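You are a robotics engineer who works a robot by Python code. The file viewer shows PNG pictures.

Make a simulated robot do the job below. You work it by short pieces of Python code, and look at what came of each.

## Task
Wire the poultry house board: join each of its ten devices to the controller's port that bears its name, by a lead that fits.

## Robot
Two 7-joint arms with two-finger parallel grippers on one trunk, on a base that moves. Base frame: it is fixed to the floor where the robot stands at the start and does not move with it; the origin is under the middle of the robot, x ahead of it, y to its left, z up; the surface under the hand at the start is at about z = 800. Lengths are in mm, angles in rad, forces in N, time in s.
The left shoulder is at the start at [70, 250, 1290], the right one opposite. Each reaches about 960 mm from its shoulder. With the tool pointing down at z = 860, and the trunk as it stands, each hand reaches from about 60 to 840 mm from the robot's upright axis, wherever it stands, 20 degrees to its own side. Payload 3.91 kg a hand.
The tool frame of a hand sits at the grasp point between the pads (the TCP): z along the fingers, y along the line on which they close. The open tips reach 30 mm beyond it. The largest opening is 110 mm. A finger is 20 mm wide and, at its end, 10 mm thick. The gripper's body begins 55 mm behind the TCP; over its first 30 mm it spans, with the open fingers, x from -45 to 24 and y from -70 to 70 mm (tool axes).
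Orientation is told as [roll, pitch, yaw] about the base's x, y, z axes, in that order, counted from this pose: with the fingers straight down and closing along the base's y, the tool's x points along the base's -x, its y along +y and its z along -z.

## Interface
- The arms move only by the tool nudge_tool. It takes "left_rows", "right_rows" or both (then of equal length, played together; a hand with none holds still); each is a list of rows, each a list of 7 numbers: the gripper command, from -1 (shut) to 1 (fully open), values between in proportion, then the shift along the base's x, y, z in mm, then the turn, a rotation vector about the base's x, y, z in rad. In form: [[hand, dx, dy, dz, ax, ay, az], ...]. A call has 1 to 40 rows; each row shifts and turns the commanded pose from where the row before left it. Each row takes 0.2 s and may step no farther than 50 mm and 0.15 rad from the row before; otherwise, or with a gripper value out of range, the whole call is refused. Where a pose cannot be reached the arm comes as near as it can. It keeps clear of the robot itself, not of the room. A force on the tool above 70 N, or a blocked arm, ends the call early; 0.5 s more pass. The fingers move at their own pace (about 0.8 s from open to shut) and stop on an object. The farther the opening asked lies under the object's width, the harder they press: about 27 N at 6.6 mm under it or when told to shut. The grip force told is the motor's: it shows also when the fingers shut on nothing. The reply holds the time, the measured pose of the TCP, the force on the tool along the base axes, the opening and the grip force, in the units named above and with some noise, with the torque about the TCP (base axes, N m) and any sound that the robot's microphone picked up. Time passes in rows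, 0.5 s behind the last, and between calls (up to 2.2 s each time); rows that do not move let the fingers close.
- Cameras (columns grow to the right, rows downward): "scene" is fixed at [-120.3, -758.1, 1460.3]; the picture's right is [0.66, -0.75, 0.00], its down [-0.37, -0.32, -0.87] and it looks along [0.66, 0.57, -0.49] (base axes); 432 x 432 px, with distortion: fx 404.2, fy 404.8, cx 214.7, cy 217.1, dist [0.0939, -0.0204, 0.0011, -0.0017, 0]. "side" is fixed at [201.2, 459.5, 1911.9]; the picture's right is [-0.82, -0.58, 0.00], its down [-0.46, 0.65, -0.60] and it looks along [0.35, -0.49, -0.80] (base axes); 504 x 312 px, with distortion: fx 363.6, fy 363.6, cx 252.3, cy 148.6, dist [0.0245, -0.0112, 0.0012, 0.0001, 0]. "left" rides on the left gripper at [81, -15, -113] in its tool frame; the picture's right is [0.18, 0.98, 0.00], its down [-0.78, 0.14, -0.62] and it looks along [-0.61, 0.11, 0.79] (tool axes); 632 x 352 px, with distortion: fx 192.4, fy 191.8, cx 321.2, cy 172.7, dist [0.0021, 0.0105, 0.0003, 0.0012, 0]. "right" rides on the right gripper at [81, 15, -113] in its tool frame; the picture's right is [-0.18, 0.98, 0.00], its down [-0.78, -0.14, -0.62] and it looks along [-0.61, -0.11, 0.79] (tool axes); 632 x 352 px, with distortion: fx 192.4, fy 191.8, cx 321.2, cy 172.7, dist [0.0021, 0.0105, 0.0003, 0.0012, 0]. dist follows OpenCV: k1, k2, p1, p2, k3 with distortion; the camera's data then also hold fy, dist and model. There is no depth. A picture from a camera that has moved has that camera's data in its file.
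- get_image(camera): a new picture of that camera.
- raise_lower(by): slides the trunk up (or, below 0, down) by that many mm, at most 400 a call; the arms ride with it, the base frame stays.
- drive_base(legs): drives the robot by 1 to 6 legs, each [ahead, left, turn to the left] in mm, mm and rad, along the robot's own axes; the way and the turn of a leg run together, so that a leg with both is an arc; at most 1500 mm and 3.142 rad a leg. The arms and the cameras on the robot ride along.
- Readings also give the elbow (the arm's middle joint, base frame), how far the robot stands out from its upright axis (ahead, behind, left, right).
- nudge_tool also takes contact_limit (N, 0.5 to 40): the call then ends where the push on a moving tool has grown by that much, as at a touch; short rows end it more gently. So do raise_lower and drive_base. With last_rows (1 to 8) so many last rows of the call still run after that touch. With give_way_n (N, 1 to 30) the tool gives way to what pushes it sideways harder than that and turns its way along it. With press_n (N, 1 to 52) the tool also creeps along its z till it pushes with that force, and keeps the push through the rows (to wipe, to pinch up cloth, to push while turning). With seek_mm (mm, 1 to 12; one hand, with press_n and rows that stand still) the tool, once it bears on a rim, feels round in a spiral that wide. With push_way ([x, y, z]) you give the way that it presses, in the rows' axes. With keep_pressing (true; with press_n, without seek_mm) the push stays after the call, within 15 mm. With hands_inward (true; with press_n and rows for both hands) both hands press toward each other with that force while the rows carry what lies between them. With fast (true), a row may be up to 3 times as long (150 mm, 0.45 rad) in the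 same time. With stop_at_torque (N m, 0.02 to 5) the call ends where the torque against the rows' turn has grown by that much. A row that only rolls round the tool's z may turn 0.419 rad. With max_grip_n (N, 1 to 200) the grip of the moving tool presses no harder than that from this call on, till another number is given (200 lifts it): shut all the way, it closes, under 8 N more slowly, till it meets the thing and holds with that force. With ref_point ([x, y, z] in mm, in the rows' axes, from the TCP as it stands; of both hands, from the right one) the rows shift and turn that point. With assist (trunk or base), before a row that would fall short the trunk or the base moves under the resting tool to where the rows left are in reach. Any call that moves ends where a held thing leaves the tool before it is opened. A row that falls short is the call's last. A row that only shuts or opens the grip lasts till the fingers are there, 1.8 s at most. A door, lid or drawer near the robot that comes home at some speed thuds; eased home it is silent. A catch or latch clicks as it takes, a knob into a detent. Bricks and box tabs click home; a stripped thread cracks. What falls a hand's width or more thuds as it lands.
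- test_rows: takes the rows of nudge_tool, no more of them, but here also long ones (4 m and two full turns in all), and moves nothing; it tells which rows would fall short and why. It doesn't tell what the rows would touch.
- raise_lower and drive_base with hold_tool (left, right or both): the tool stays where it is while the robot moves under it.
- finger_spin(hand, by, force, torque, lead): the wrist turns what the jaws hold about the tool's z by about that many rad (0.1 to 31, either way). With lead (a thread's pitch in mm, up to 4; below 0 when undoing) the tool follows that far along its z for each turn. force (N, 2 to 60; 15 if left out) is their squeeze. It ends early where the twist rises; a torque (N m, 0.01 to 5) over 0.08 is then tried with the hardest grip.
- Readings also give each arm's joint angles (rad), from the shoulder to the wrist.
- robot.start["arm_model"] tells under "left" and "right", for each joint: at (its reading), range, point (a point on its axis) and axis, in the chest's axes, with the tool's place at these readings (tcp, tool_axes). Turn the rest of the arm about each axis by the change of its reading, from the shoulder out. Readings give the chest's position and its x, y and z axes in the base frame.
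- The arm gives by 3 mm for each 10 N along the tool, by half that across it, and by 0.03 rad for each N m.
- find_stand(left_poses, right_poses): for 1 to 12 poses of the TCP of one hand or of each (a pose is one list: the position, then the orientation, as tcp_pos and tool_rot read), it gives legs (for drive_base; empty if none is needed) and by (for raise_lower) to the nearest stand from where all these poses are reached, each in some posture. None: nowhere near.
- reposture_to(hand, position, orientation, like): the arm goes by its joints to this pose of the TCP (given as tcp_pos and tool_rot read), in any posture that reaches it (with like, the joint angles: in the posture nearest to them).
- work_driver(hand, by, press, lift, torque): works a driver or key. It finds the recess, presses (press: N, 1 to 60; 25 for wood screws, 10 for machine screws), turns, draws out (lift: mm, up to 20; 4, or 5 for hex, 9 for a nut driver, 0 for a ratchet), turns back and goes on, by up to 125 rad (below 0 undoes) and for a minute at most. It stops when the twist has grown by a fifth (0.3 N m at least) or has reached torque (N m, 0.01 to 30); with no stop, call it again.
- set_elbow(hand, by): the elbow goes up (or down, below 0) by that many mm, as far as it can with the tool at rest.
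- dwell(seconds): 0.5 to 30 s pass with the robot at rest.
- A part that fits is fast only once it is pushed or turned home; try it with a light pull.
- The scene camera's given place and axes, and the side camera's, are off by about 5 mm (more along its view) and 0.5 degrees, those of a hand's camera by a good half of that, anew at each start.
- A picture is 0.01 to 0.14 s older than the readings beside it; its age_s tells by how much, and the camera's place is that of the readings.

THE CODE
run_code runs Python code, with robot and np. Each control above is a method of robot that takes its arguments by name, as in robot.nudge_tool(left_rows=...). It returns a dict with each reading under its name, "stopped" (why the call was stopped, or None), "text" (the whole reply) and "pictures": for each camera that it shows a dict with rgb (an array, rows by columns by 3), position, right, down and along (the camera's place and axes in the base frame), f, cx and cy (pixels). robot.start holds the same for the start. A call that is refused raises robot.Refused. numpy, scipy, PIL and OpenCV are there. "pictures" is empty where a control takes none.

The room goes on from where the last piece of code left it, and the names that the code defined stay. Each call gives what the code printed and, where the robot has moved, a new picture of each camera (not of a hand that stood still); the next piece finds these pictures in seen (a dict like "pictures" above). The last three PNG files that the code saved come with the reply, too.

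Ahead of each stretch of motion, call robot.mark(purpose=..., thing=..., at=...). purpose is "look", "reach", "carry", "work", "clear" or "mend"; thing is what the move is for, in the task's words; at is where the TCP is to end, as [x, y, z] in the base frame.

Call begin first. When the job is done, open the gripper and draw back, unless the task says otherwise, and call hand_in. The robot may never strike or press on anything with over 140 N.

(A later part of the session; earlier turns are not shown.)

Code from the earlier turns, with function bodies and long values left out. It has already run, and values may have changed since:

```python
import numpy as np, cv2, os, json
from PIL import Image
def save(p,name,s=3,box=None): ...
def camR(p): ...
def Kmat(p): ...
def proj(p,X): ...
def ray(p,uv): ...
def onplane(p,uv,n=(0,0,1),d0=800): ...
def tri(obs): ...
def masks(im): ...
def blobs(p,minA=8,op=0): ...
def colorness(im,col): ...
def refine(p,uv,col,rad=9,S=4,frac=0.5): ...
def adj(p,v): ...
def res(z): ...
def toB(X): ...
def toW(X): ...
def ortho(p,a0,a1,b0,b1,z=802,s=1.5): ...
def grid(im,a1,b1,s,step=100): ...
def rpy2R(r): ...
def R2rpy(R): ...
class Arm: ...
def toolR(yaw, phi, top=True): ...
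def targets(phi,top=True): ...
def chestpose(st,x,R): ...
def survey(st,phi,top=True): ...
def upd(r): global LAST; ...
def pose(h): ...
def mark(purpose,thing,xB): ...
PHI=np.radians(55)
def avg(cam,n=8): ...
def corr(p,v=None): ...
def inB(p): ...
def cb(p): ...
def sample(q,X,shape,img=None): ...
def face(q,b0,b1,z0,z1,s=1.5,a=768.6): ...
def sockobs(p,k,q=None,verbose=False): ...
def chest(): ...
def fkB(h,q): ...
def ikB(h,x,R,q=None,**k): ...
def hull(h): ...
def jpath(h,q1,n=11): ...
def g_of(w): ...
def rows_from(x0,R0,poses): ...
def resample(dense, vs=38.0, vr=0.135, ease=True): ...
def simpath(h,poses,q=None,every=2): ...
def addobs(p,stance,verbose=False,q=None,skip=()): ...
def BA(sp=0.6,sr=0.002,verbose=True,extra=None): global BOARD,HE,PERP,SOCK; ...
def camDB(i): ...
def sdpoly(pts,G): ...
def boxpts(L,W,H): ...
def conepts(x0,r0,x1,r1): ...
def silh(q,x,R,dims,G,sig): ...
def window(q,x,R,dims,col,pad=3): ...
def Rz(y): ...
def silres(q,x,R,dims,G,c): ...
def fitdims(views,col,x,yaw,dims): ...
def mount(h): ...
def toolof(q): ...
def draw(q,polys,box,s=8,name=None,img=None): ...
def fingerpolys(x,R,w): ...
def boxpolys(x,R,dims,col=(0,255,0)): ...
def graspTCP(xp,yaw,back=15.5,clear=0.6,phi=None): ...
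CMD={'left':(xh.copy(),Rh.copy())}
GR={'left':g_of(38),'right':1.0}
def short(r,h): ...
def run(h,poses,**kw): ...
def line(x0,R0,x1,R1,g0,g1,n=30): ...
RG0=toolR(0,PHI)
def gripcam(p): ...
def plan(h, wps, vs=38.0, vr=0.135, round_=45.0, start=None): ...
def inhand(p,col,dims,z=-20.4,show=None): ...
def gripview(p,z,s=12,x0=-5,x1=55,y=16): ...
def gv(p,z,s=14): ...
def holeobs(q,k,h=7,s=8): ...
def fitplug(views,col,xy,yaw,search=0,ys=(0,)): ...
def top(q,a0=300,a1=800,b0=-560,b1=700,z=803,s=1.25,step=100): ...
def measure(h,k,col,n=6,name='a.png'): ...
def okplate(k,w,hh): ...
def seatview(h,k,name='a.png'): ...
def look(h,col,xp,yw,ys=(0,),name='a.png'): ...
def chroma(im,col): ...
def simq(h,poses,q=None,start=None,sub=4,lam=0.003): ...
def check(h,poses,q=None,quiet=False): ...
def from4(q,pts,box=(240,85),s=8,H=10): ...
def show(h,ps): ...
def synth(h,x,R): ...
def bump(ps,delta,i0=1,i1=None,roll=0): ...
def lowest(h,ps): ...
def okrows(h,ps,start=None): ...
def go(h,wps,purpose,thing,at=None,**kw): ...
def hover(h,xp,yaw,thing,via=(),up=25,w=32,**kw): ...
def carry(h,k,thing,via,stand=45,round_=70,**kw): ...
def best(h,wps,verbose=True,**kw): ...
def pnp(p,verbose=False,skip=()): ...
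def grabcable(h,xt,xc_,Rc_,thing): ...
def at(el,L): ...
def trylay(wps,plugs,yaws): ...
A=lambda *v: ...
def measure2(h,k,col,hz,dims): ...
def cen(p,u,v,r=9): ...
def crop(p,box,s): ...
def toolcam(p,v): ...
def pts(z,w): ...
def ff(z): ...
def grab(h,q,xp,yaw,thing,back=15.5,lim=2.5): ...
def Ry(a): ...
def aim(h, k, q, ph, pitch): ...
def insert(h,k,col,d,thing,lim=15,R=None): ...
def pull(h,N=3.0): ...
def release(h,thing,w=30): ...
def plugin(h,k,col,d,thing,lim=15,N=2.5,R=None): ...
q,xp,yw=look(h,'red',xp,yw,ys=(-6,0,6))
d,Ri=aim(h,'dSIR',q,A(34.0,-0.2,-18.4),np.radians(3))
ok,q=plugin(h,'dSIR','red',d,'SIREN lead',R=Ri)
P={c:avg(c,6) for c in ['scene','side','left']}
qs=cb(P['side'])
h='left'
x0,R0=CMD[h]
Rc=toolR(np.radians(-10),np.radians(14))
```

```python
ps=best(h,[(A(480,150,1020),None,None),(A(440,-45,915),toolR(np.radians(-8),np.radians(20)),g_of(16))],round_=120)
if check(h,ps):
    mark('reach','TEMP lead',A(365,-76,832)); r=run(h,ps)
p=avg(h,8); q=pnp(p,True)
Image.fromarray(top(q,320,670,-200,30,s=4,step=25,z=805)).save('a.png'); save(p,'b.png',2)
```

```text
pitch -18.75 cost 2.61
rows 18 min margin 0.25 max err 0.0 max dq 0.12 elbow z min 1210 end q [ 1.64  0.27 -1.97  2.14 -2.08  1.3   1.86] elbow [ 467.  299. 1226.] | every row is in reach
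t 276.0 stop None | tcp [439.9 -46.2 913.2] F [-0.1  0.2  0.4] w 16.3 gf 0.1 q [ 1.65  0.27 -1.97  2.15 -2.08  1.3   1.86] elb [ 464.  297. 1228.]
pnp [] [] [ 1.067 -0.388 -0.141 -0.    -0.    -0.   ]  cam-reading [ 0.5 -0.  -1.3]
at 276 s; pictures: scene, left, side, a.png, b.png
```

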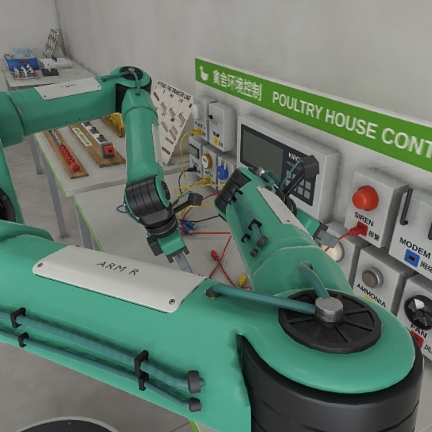

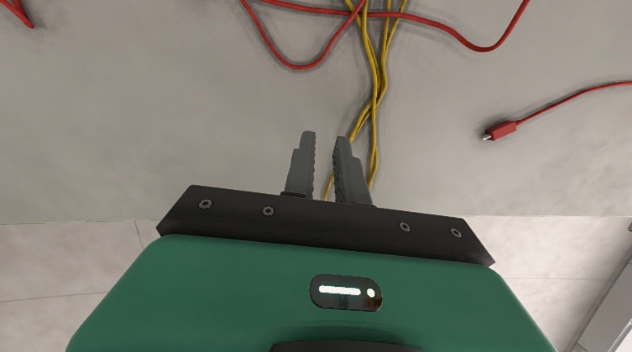

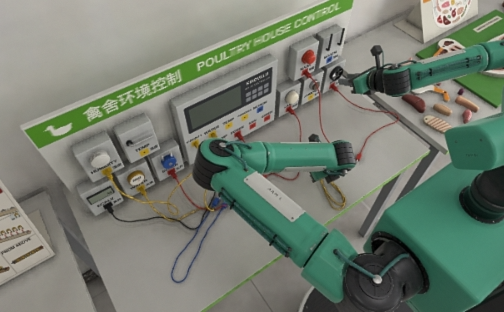

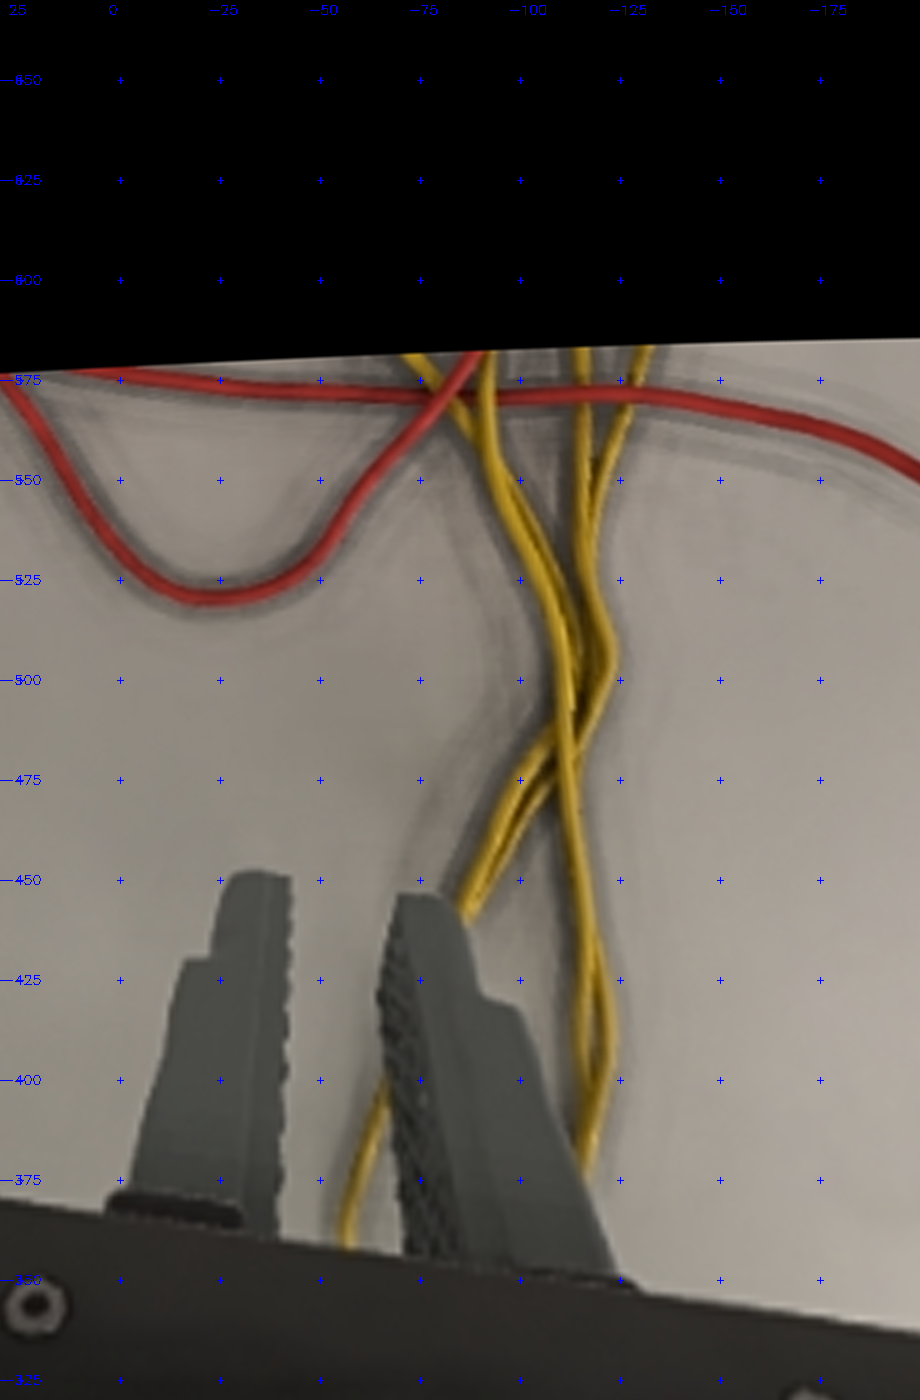

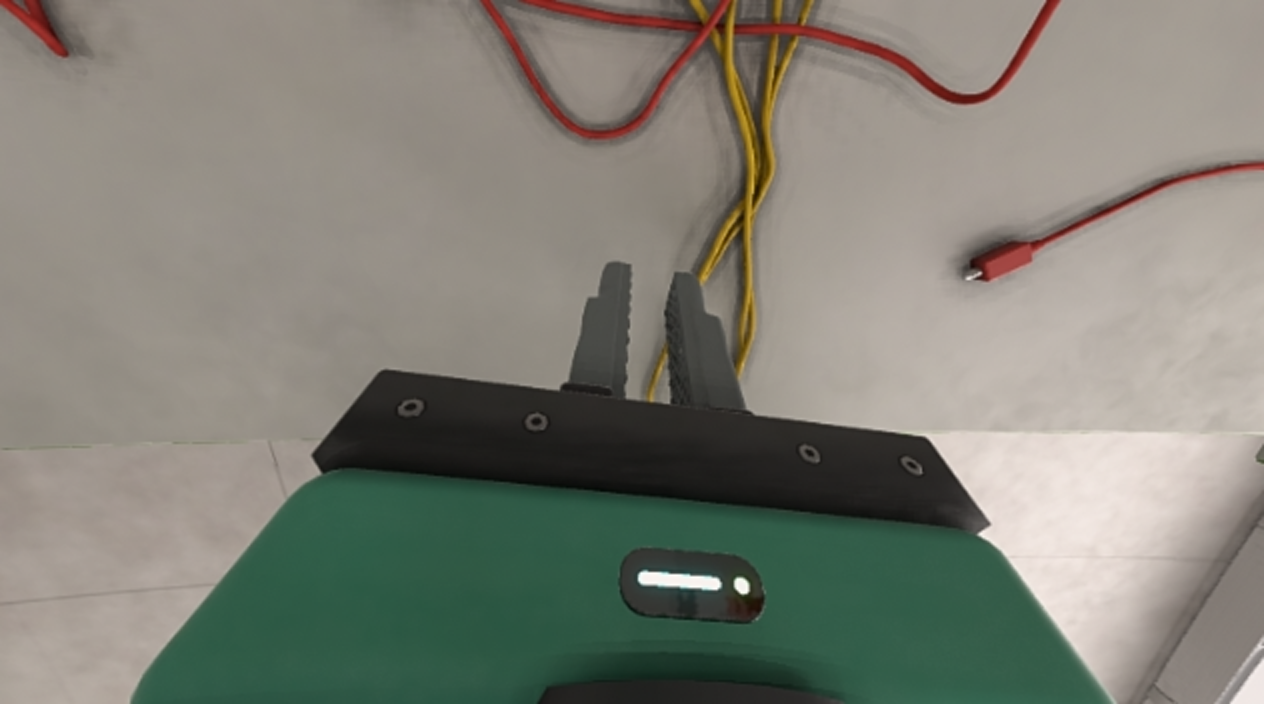

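```python
save(p,'b.png',12,(335,0,420,110))
Rc=toolR(np.radians(-5),np.radians(10))
r=go(h,[(A(368,-72,868),Rc,g_of(15))],'reach','TEMP lead',A(365,-76,832))
p=avg(h,8); q=pnp(p,True); print(toolof(q)[0])
Image.fromarray(top(q,320,500,-150,-30,s=7,step=10,z=805)).save('a.png'); save(p,'c.png',6,(250,0,450,220))
```

```text
rows 4 min margin 0.36 max err 0.0 max dq 0.05 elbow z min 1177 end q [ 1.53  0.16 -1.97  2.14 -2.01  1.32  1.99] elbow [ 474.  253. 1177.] | every row is in reach
t 277.2 stop None | tcp [368.1 -72.2 868.4] F [ 0.4  0.6 -0.6] w 16.3 gf 0.1 q [ 1.52  0.16 -1.97  2.13 -2.01  1.32  1.99] elb [ 471.  251. 1174.]
pnp [] [] [ 0.153  0.08  -0.862  0.    -0.    -0.   ]  cam-reading [ 0.6 -0.8 -1.9]
[368.721 -73.033 866.548]
at 277 s; pictures: scene, left, side, b.png, a.png, c.png
```

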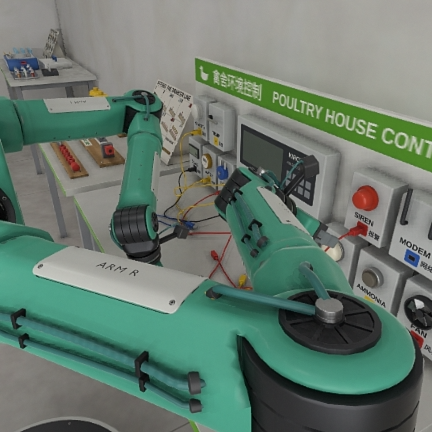

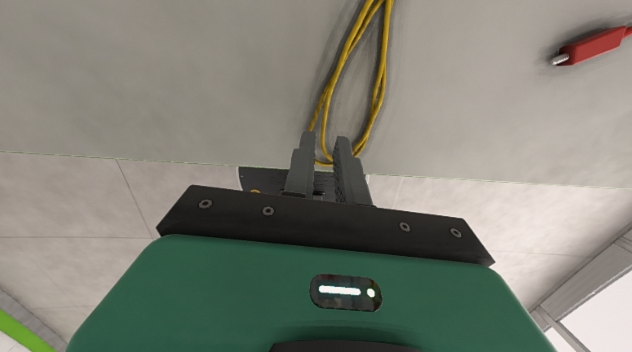

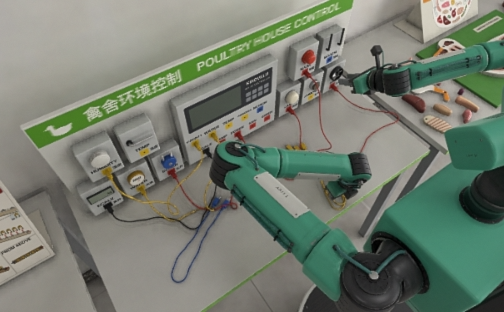

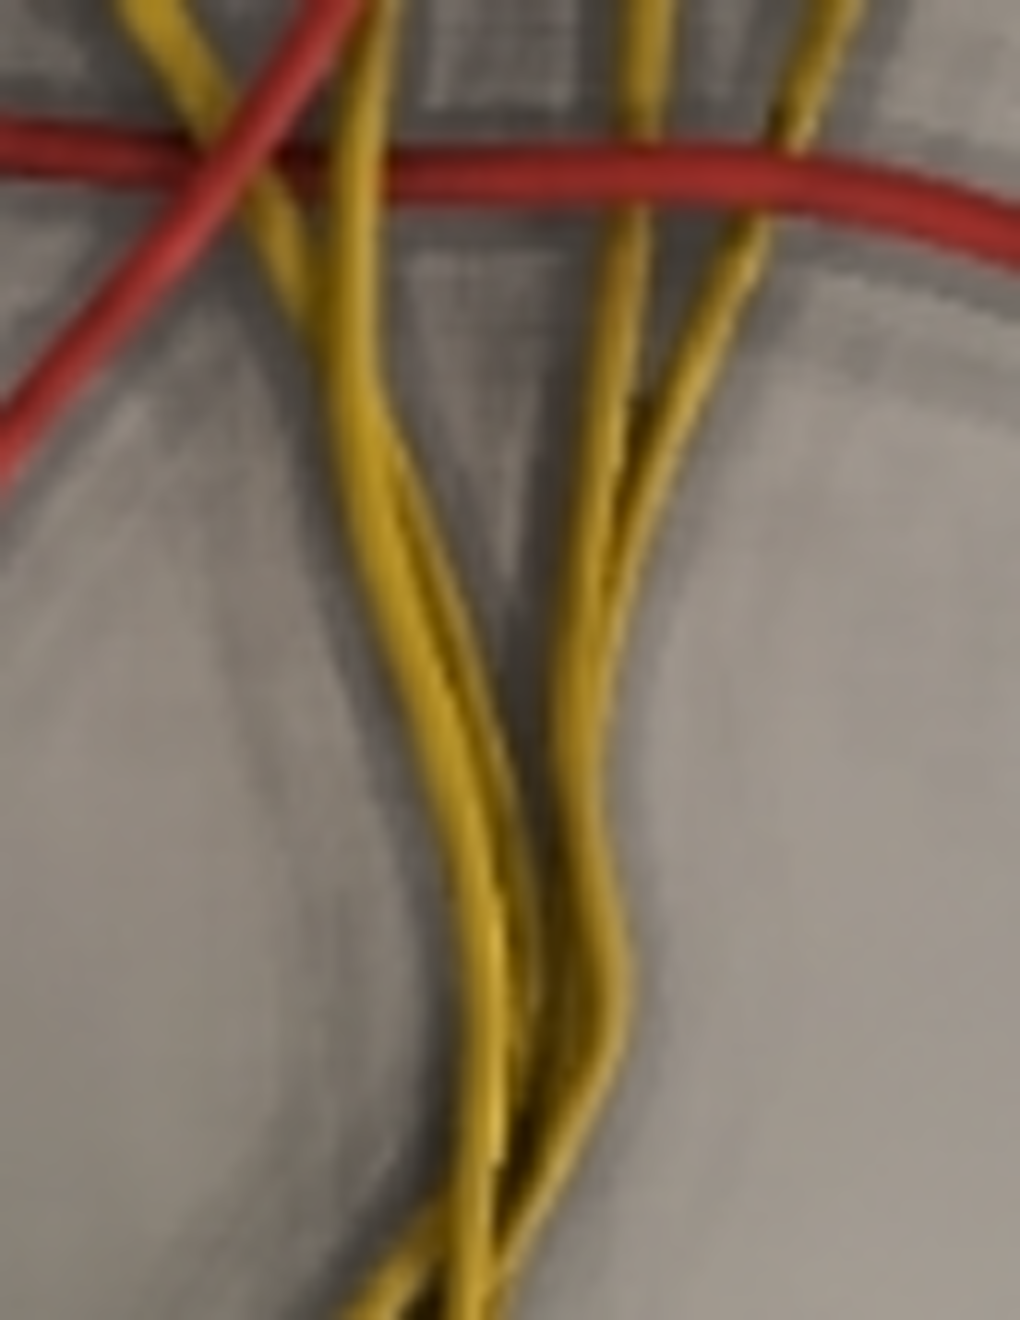

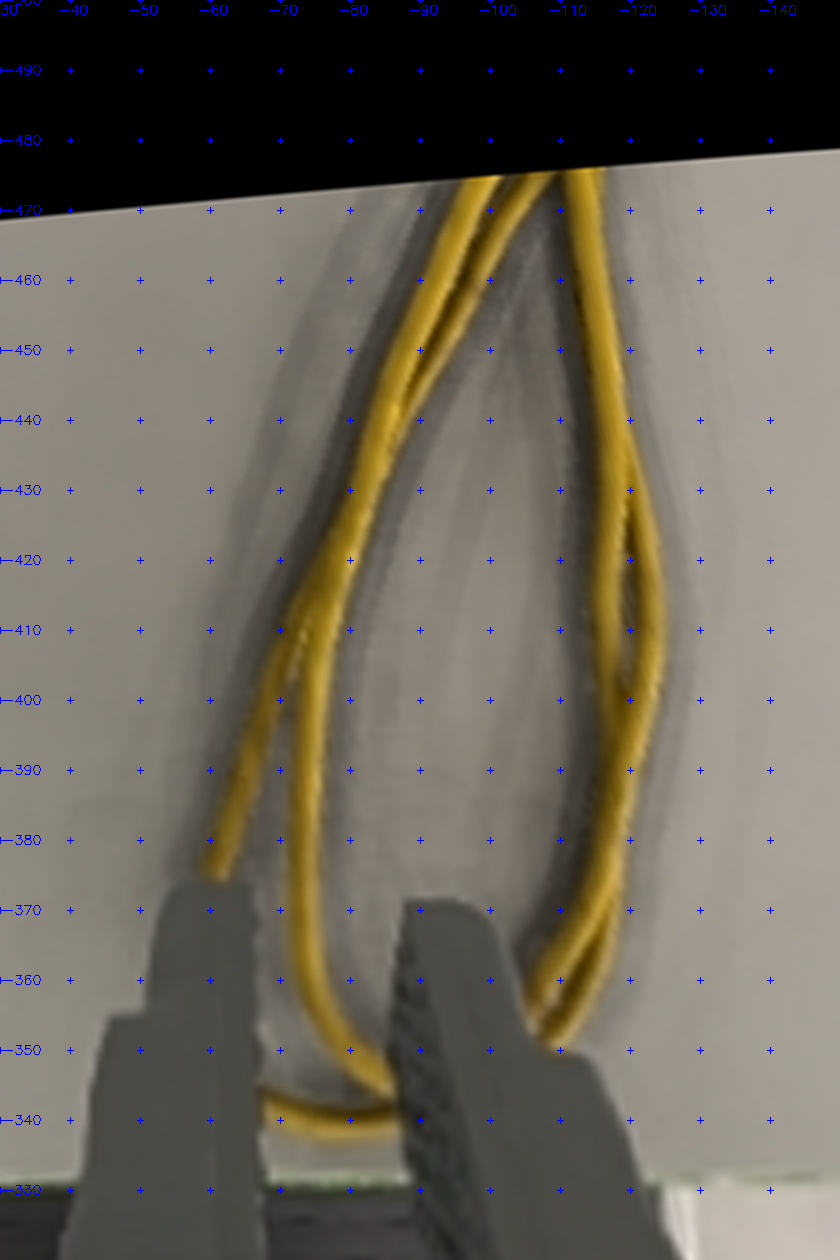

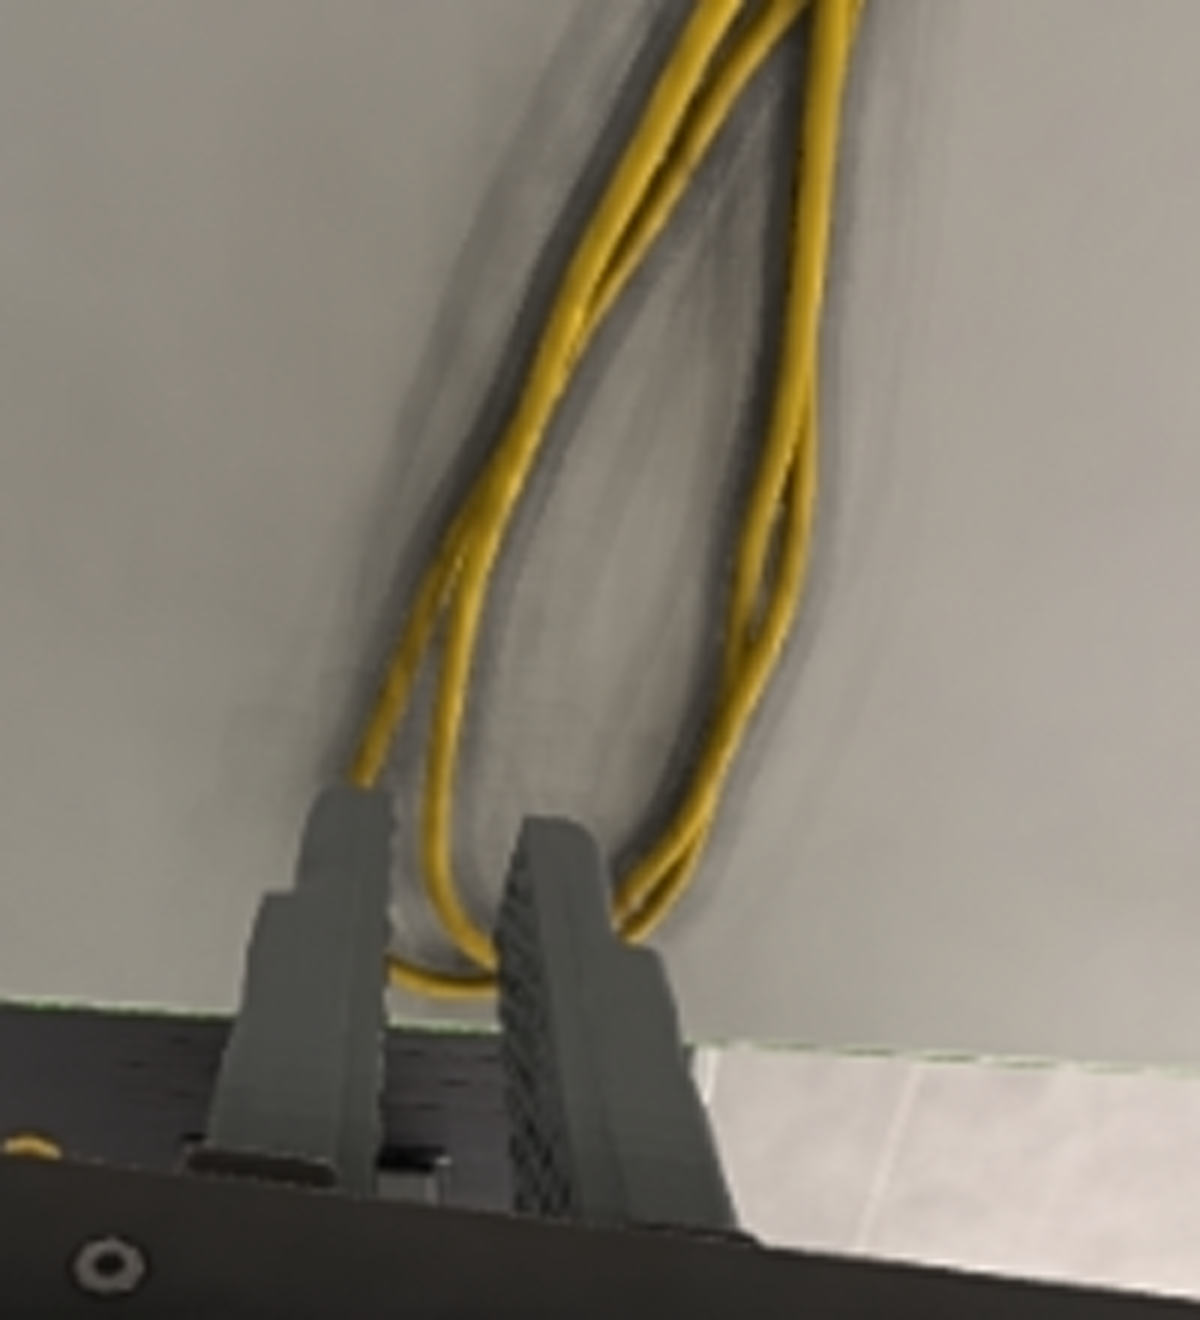

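```python
xt,Rt=toolof(q); xc=A(362,-78.6,0)-Rc@[0,0,30]; xc[2]=831.7; print(xc)
x0=CMD[h][0]; d=xc-xt; dz=d[2]-1.4; d[2]=0
ps=[(x0+d+[0,0,dz+k],Rc,GR[h]) for k in(20,12,8,4,1.5,0,-1.5,-3)]
mark('reach','TEMP lead',xc); r=run(h,ps,contact_limit=2.5); zm=pose(h)[0][2]; CMD[h]=(np.r_[(x0+d)[:2],zm],Rc)
if r['stopped'] and zm<836: r=run(h,[(CMD[h][0]+[0,0,0.4],Rc,-1)])
p=avg(h,6); save(p,'a.png',6,(250,0,450,220))
```

```text
[356.81  -78.146 831.7  ]
t 279.6 stop stopped in row 6 (left hand): the force on the tool changed by as much as was asked; the commanded pose now lies on the row's line, as far along as the tool got | tcp [357.4 -79.1 835.1] F [ 0.4 -0.6  0. ] w 16.3 gf 0.1 q [ 1.47  0.12 -2.02  2.1  -2.08  1.31  2.03] elb [ 469.  240. 1152.]
   >> stopped in row 6 (left hand): the force on the tool changed by as much as was asked; the commanded pose now lies on the row's line, as far along as the tool got
t 280.2 stop None | tcp [356.  -77.4 834.6] F [-0.1 -0.3  0.4] w 2.9 gf 26.6 q [ 1.47  0.13 -2.02  2.11 -2.08  1.31  2.03] elb [ 470.  242. 1156.]
at 280 s; pictures: scene, left, side, a.png
```

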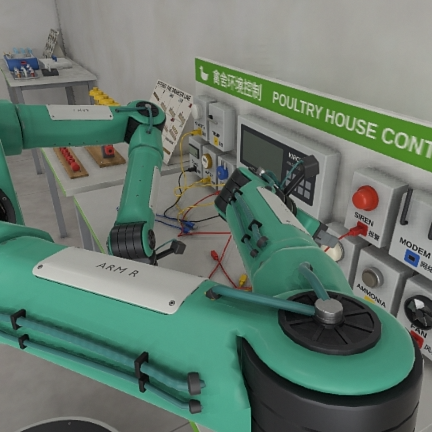

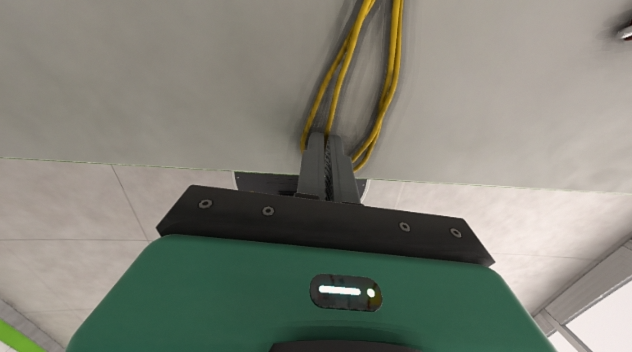

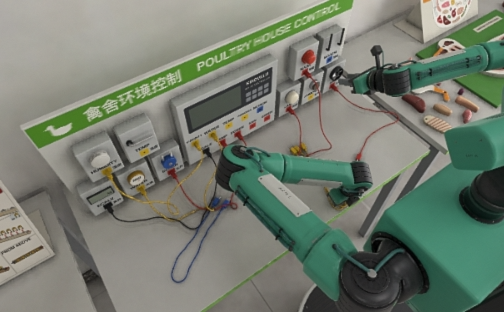

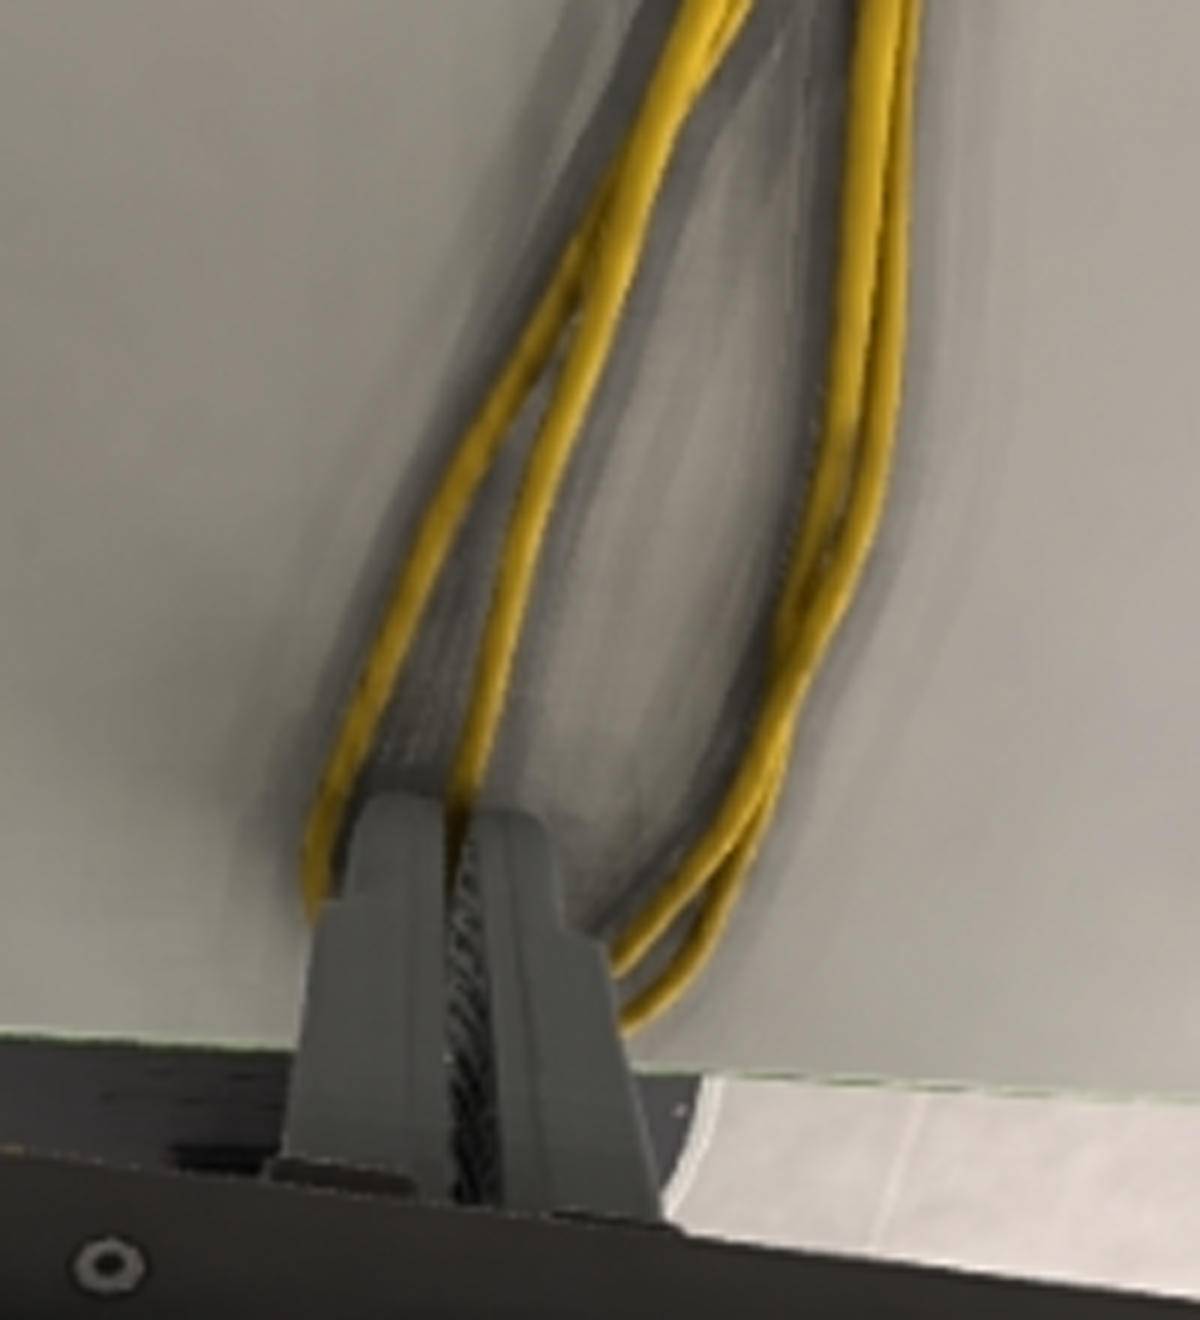

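```python
x0=CMD[h][0]
ps=plan(h,[(A(368,-72,910),None,None),(A(410,-55,1000),None,None),(A(405,-45,1030),Rc,None)],vs=28)
if check(h,ps):
    mark('work','TEMP lead',ps[-1][0]); r=run(h,ps)
P={c:avg(c,6) for c in ['scene','side','left','right']}
save(P['left'],'a.png',5,(220,0,470,220)); save(P['side'],'b.png',8,(245,110,400,235))
```

```text
rows 9 min margin 0.32 max err 0.0 max dq 0.06 elbow z min 1162 end q [ 1.79  0.32 -1.71  2.19 -1.62  1.43  1.8 ] elbow [ 456.  313. 1281.] | every row is in reach
t 282.4 stop None | tcp [ 405.1  -46.6 1028.2] F [-0.1 -0.6 -0.2] w 2.9 gf 26.8 q [ 1.78  0.32 -1.7   2.19 -1.62  1.44  1.79] elb [ 452.  314. 1281.]
at 283 s; pictures: scene, left, side, a.png, b.png
```

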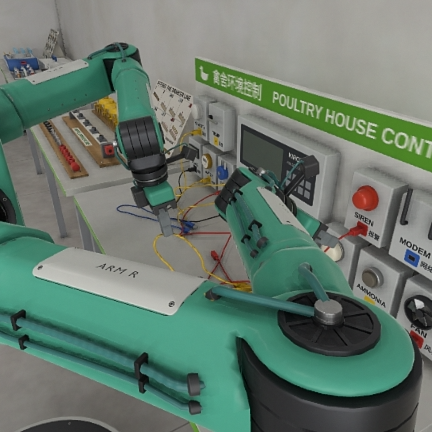

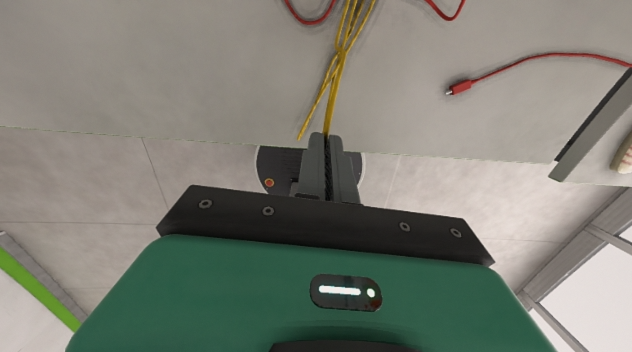

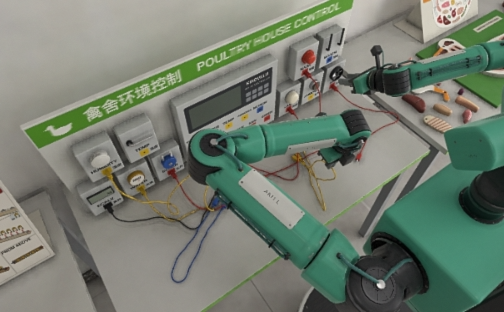

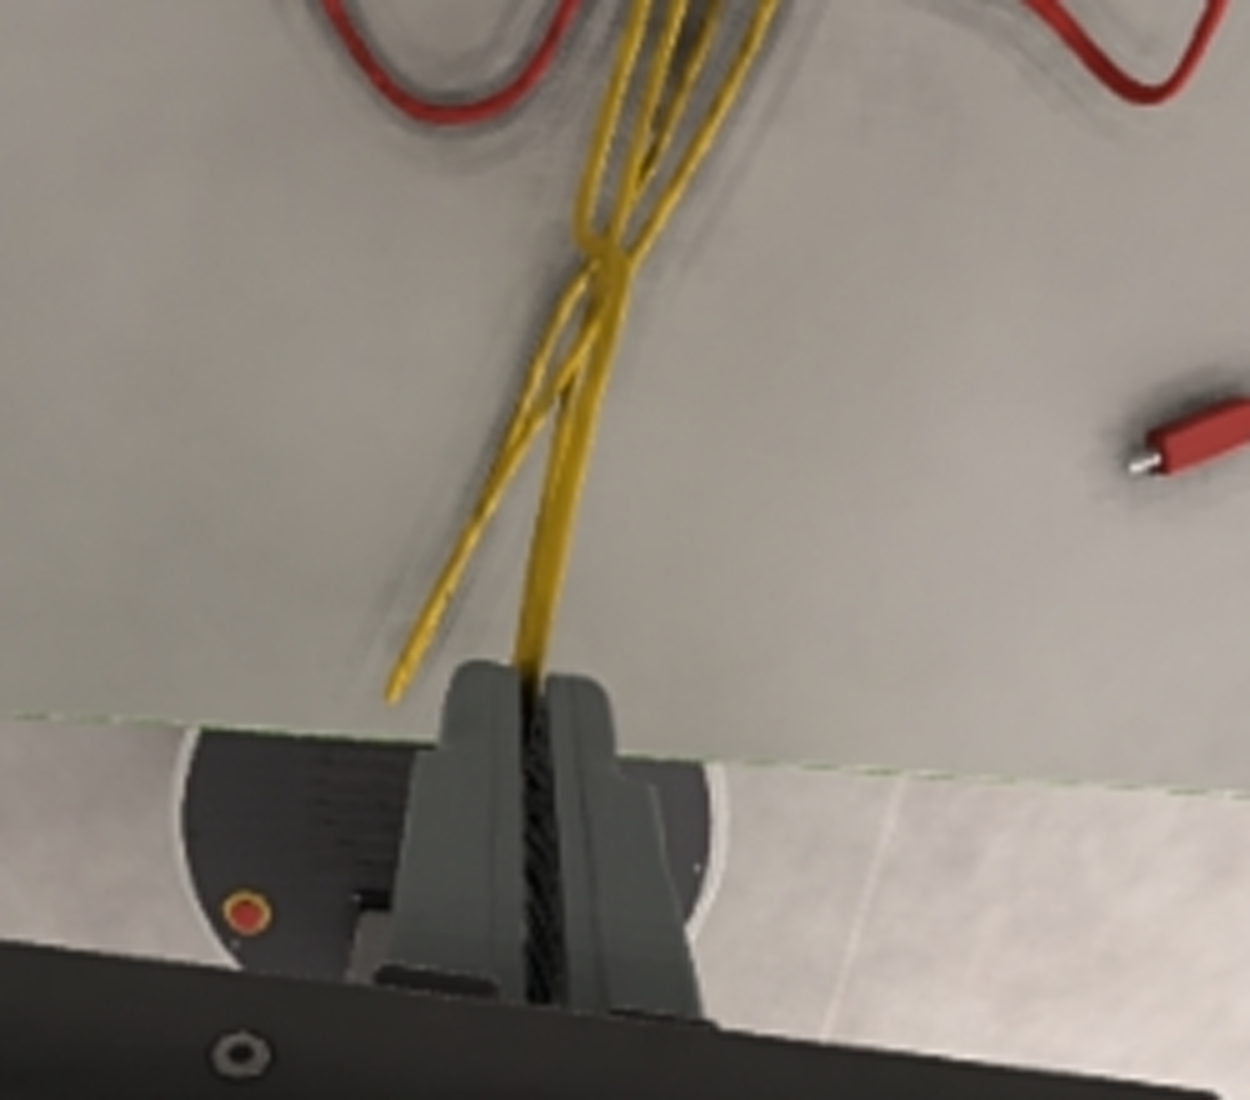

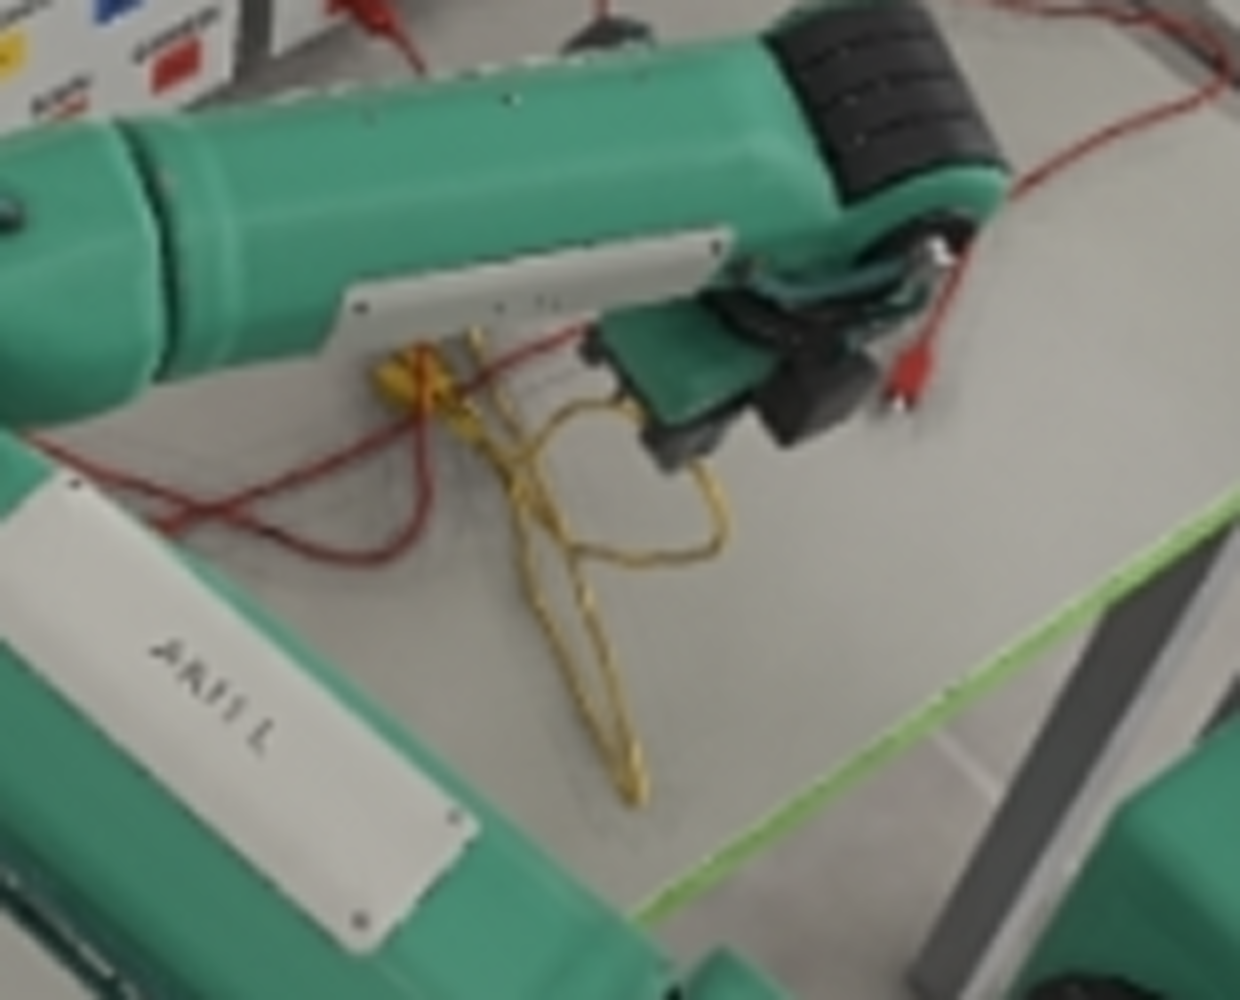

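```python
Rc=toolR(np.radians(-5),np.radians(24))
ps=plan(h,[(A(440,-30,1125),Rc,None)],vs=15)
if check(h,ps):
    mark('work','TEMP lead',ps[-1][0]); r=run(h,ps,contact_limit=4)
P={c:avg(c,6) for c in ['scene','side','left','right']}
save(P['left'],'a.png',6,(240,0,450,170)); save(P['side'],'b.png',8,(245,110,400,235)); save(P['scene'],'c.png',8,(130,170,290,300))
```

```text
rows 9 min margin 0.30 max err 0.0 max dq 0.02 elbow z min 1283 end q [ 1.95  0.38 -1.61  2.21 -1.64  1.51  1.76] elbow [ 430.  339. 1340.] | every row is in reach
t 287.3 stop None | tcp [ 440.6  -30.7 1124. ] F [-0.2  0.3 -0.2] w 2.9 gf 27.0 q [ 1.96  0.38 -1.62  2.21 -1.64  1.5   1.75] elb [ 427.  339. 1346.]
at 289 s; pictures: scene, left, side, a.png, b.png, c.png
```

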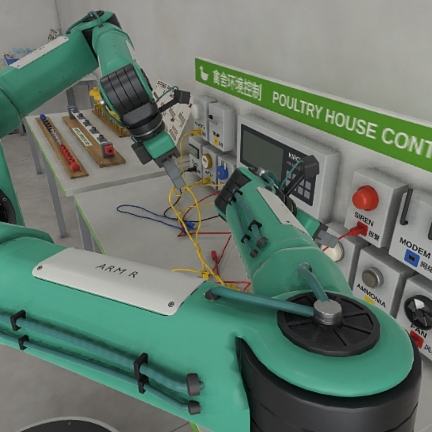

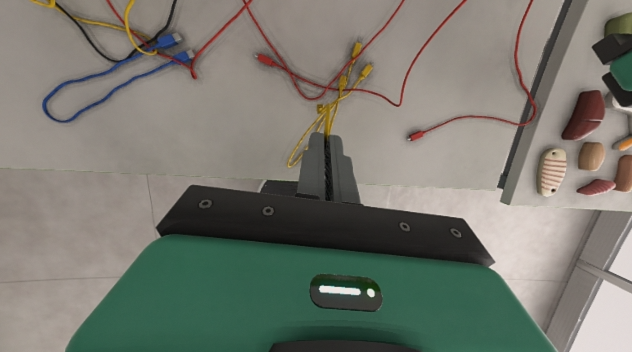

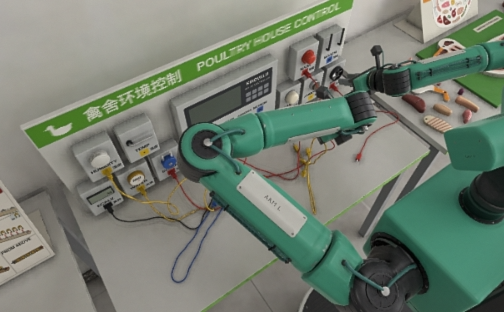

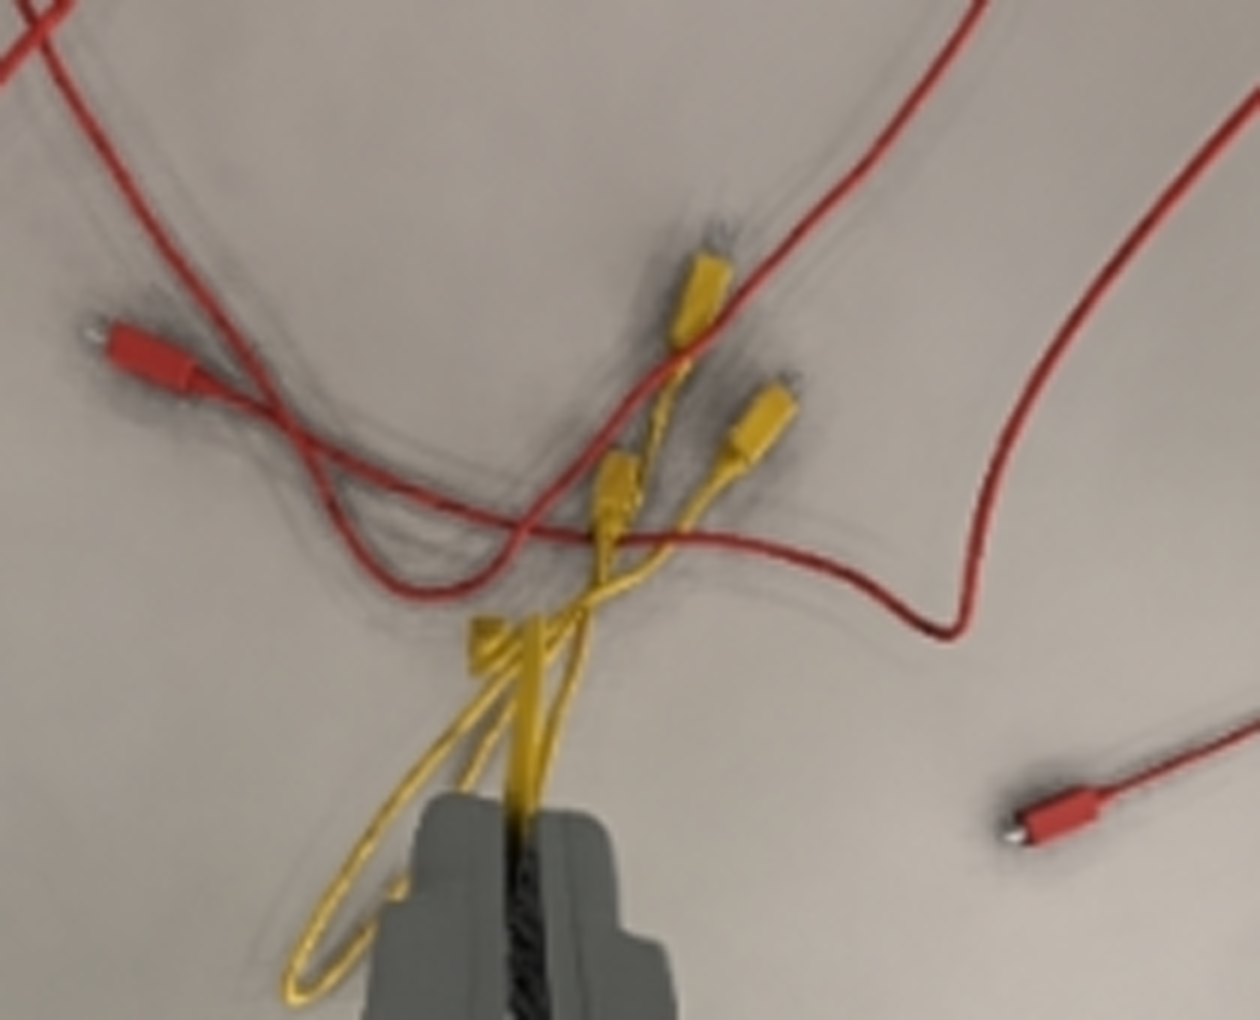

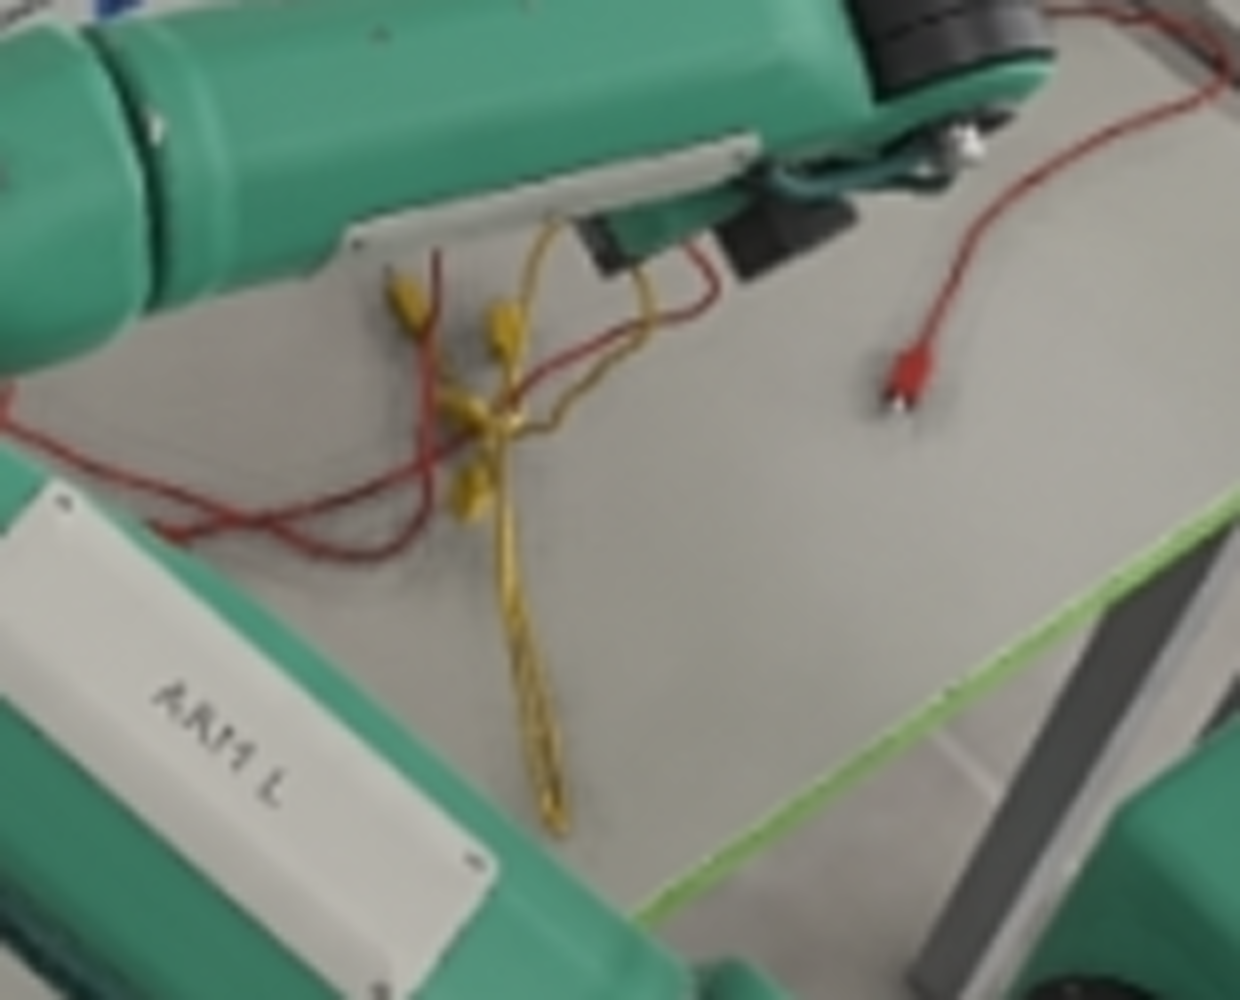

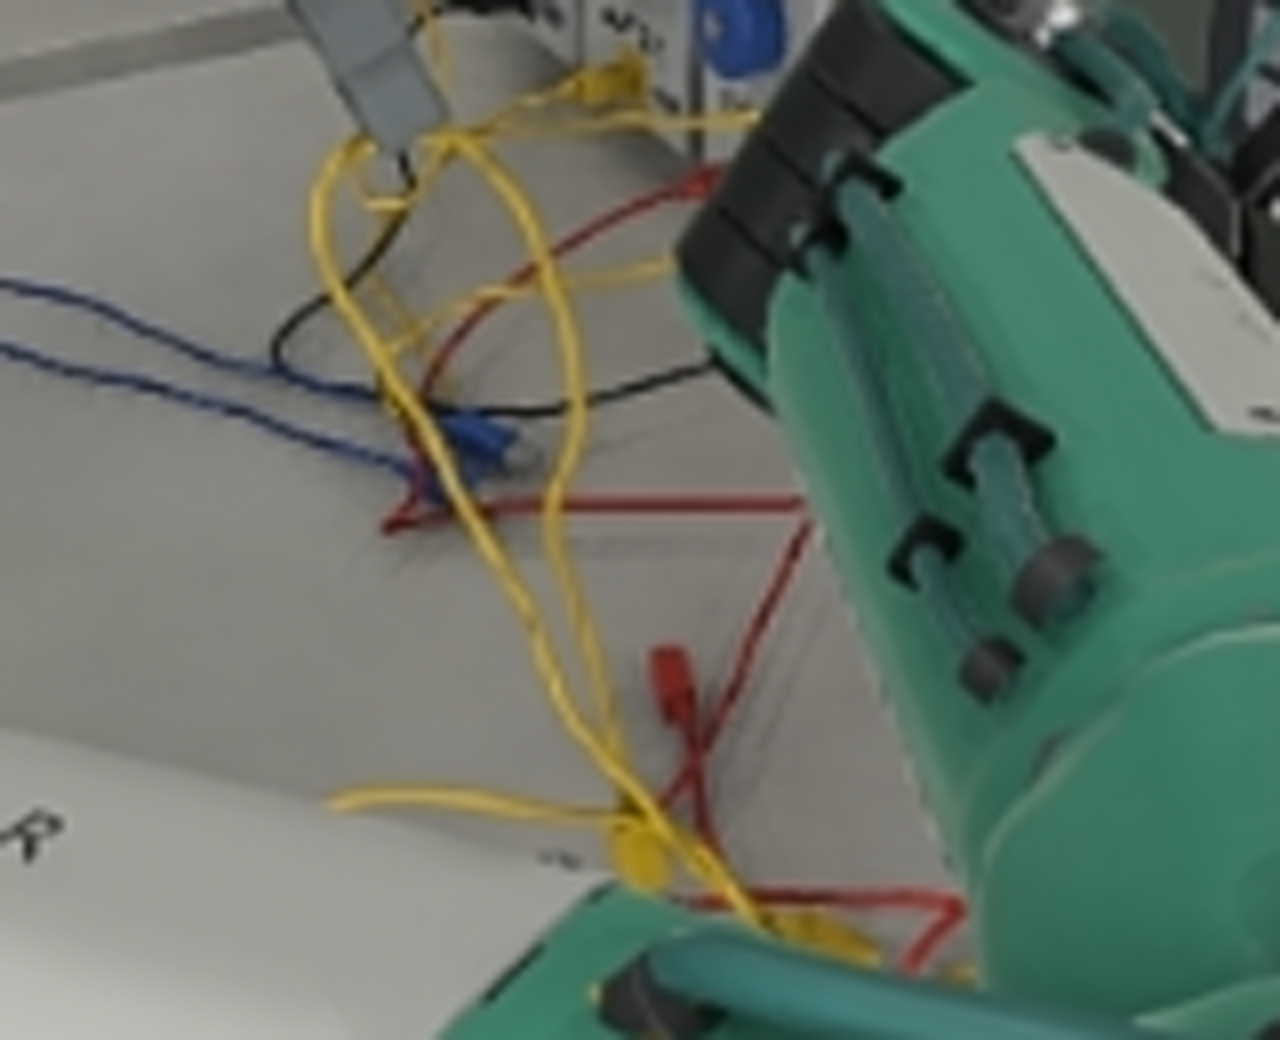

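```python
ps=plan(h,[(A(455,-10,1185),Rc,None),(A(455,45,1225),Rc,None)],vs=22)
if check(h,ps):
    mark('work','TEMP lead',ps[-1][0]); r=run(h,ps,contact_limit=4)
P={c:avg(c,6) for c in ['scene','side','left','right']}
save(P['left'],'a.png',6,(260,20,470,190)); save(P['side'],'b.png',8,(245,110,400,235)); save(P['scene'],'c.png',8,(120,150,280,300))
```

```text
rows 8 min margin 0.31 max err 0.0 max dq 0.04 elbow z min 1348 end q [ 2.09  0.61 -1.49  2.17 -1.43  1.6   1.5 ] elbow [ 374.  421. 1368.] | every row is in reach
t 295.0 stop None | tcp [ 455.6   45.8 1225. ] F [ 0.2  1.1 -0.8] w 2.9 gf 26.9 q [ 2.08  0.61 -1.49  2.18 -1.44  1.6   1.5 ] elb [ 370.  423. 1368.]
at 296 s; pictures: scene, left, side, a.png, b.png, c.png
```

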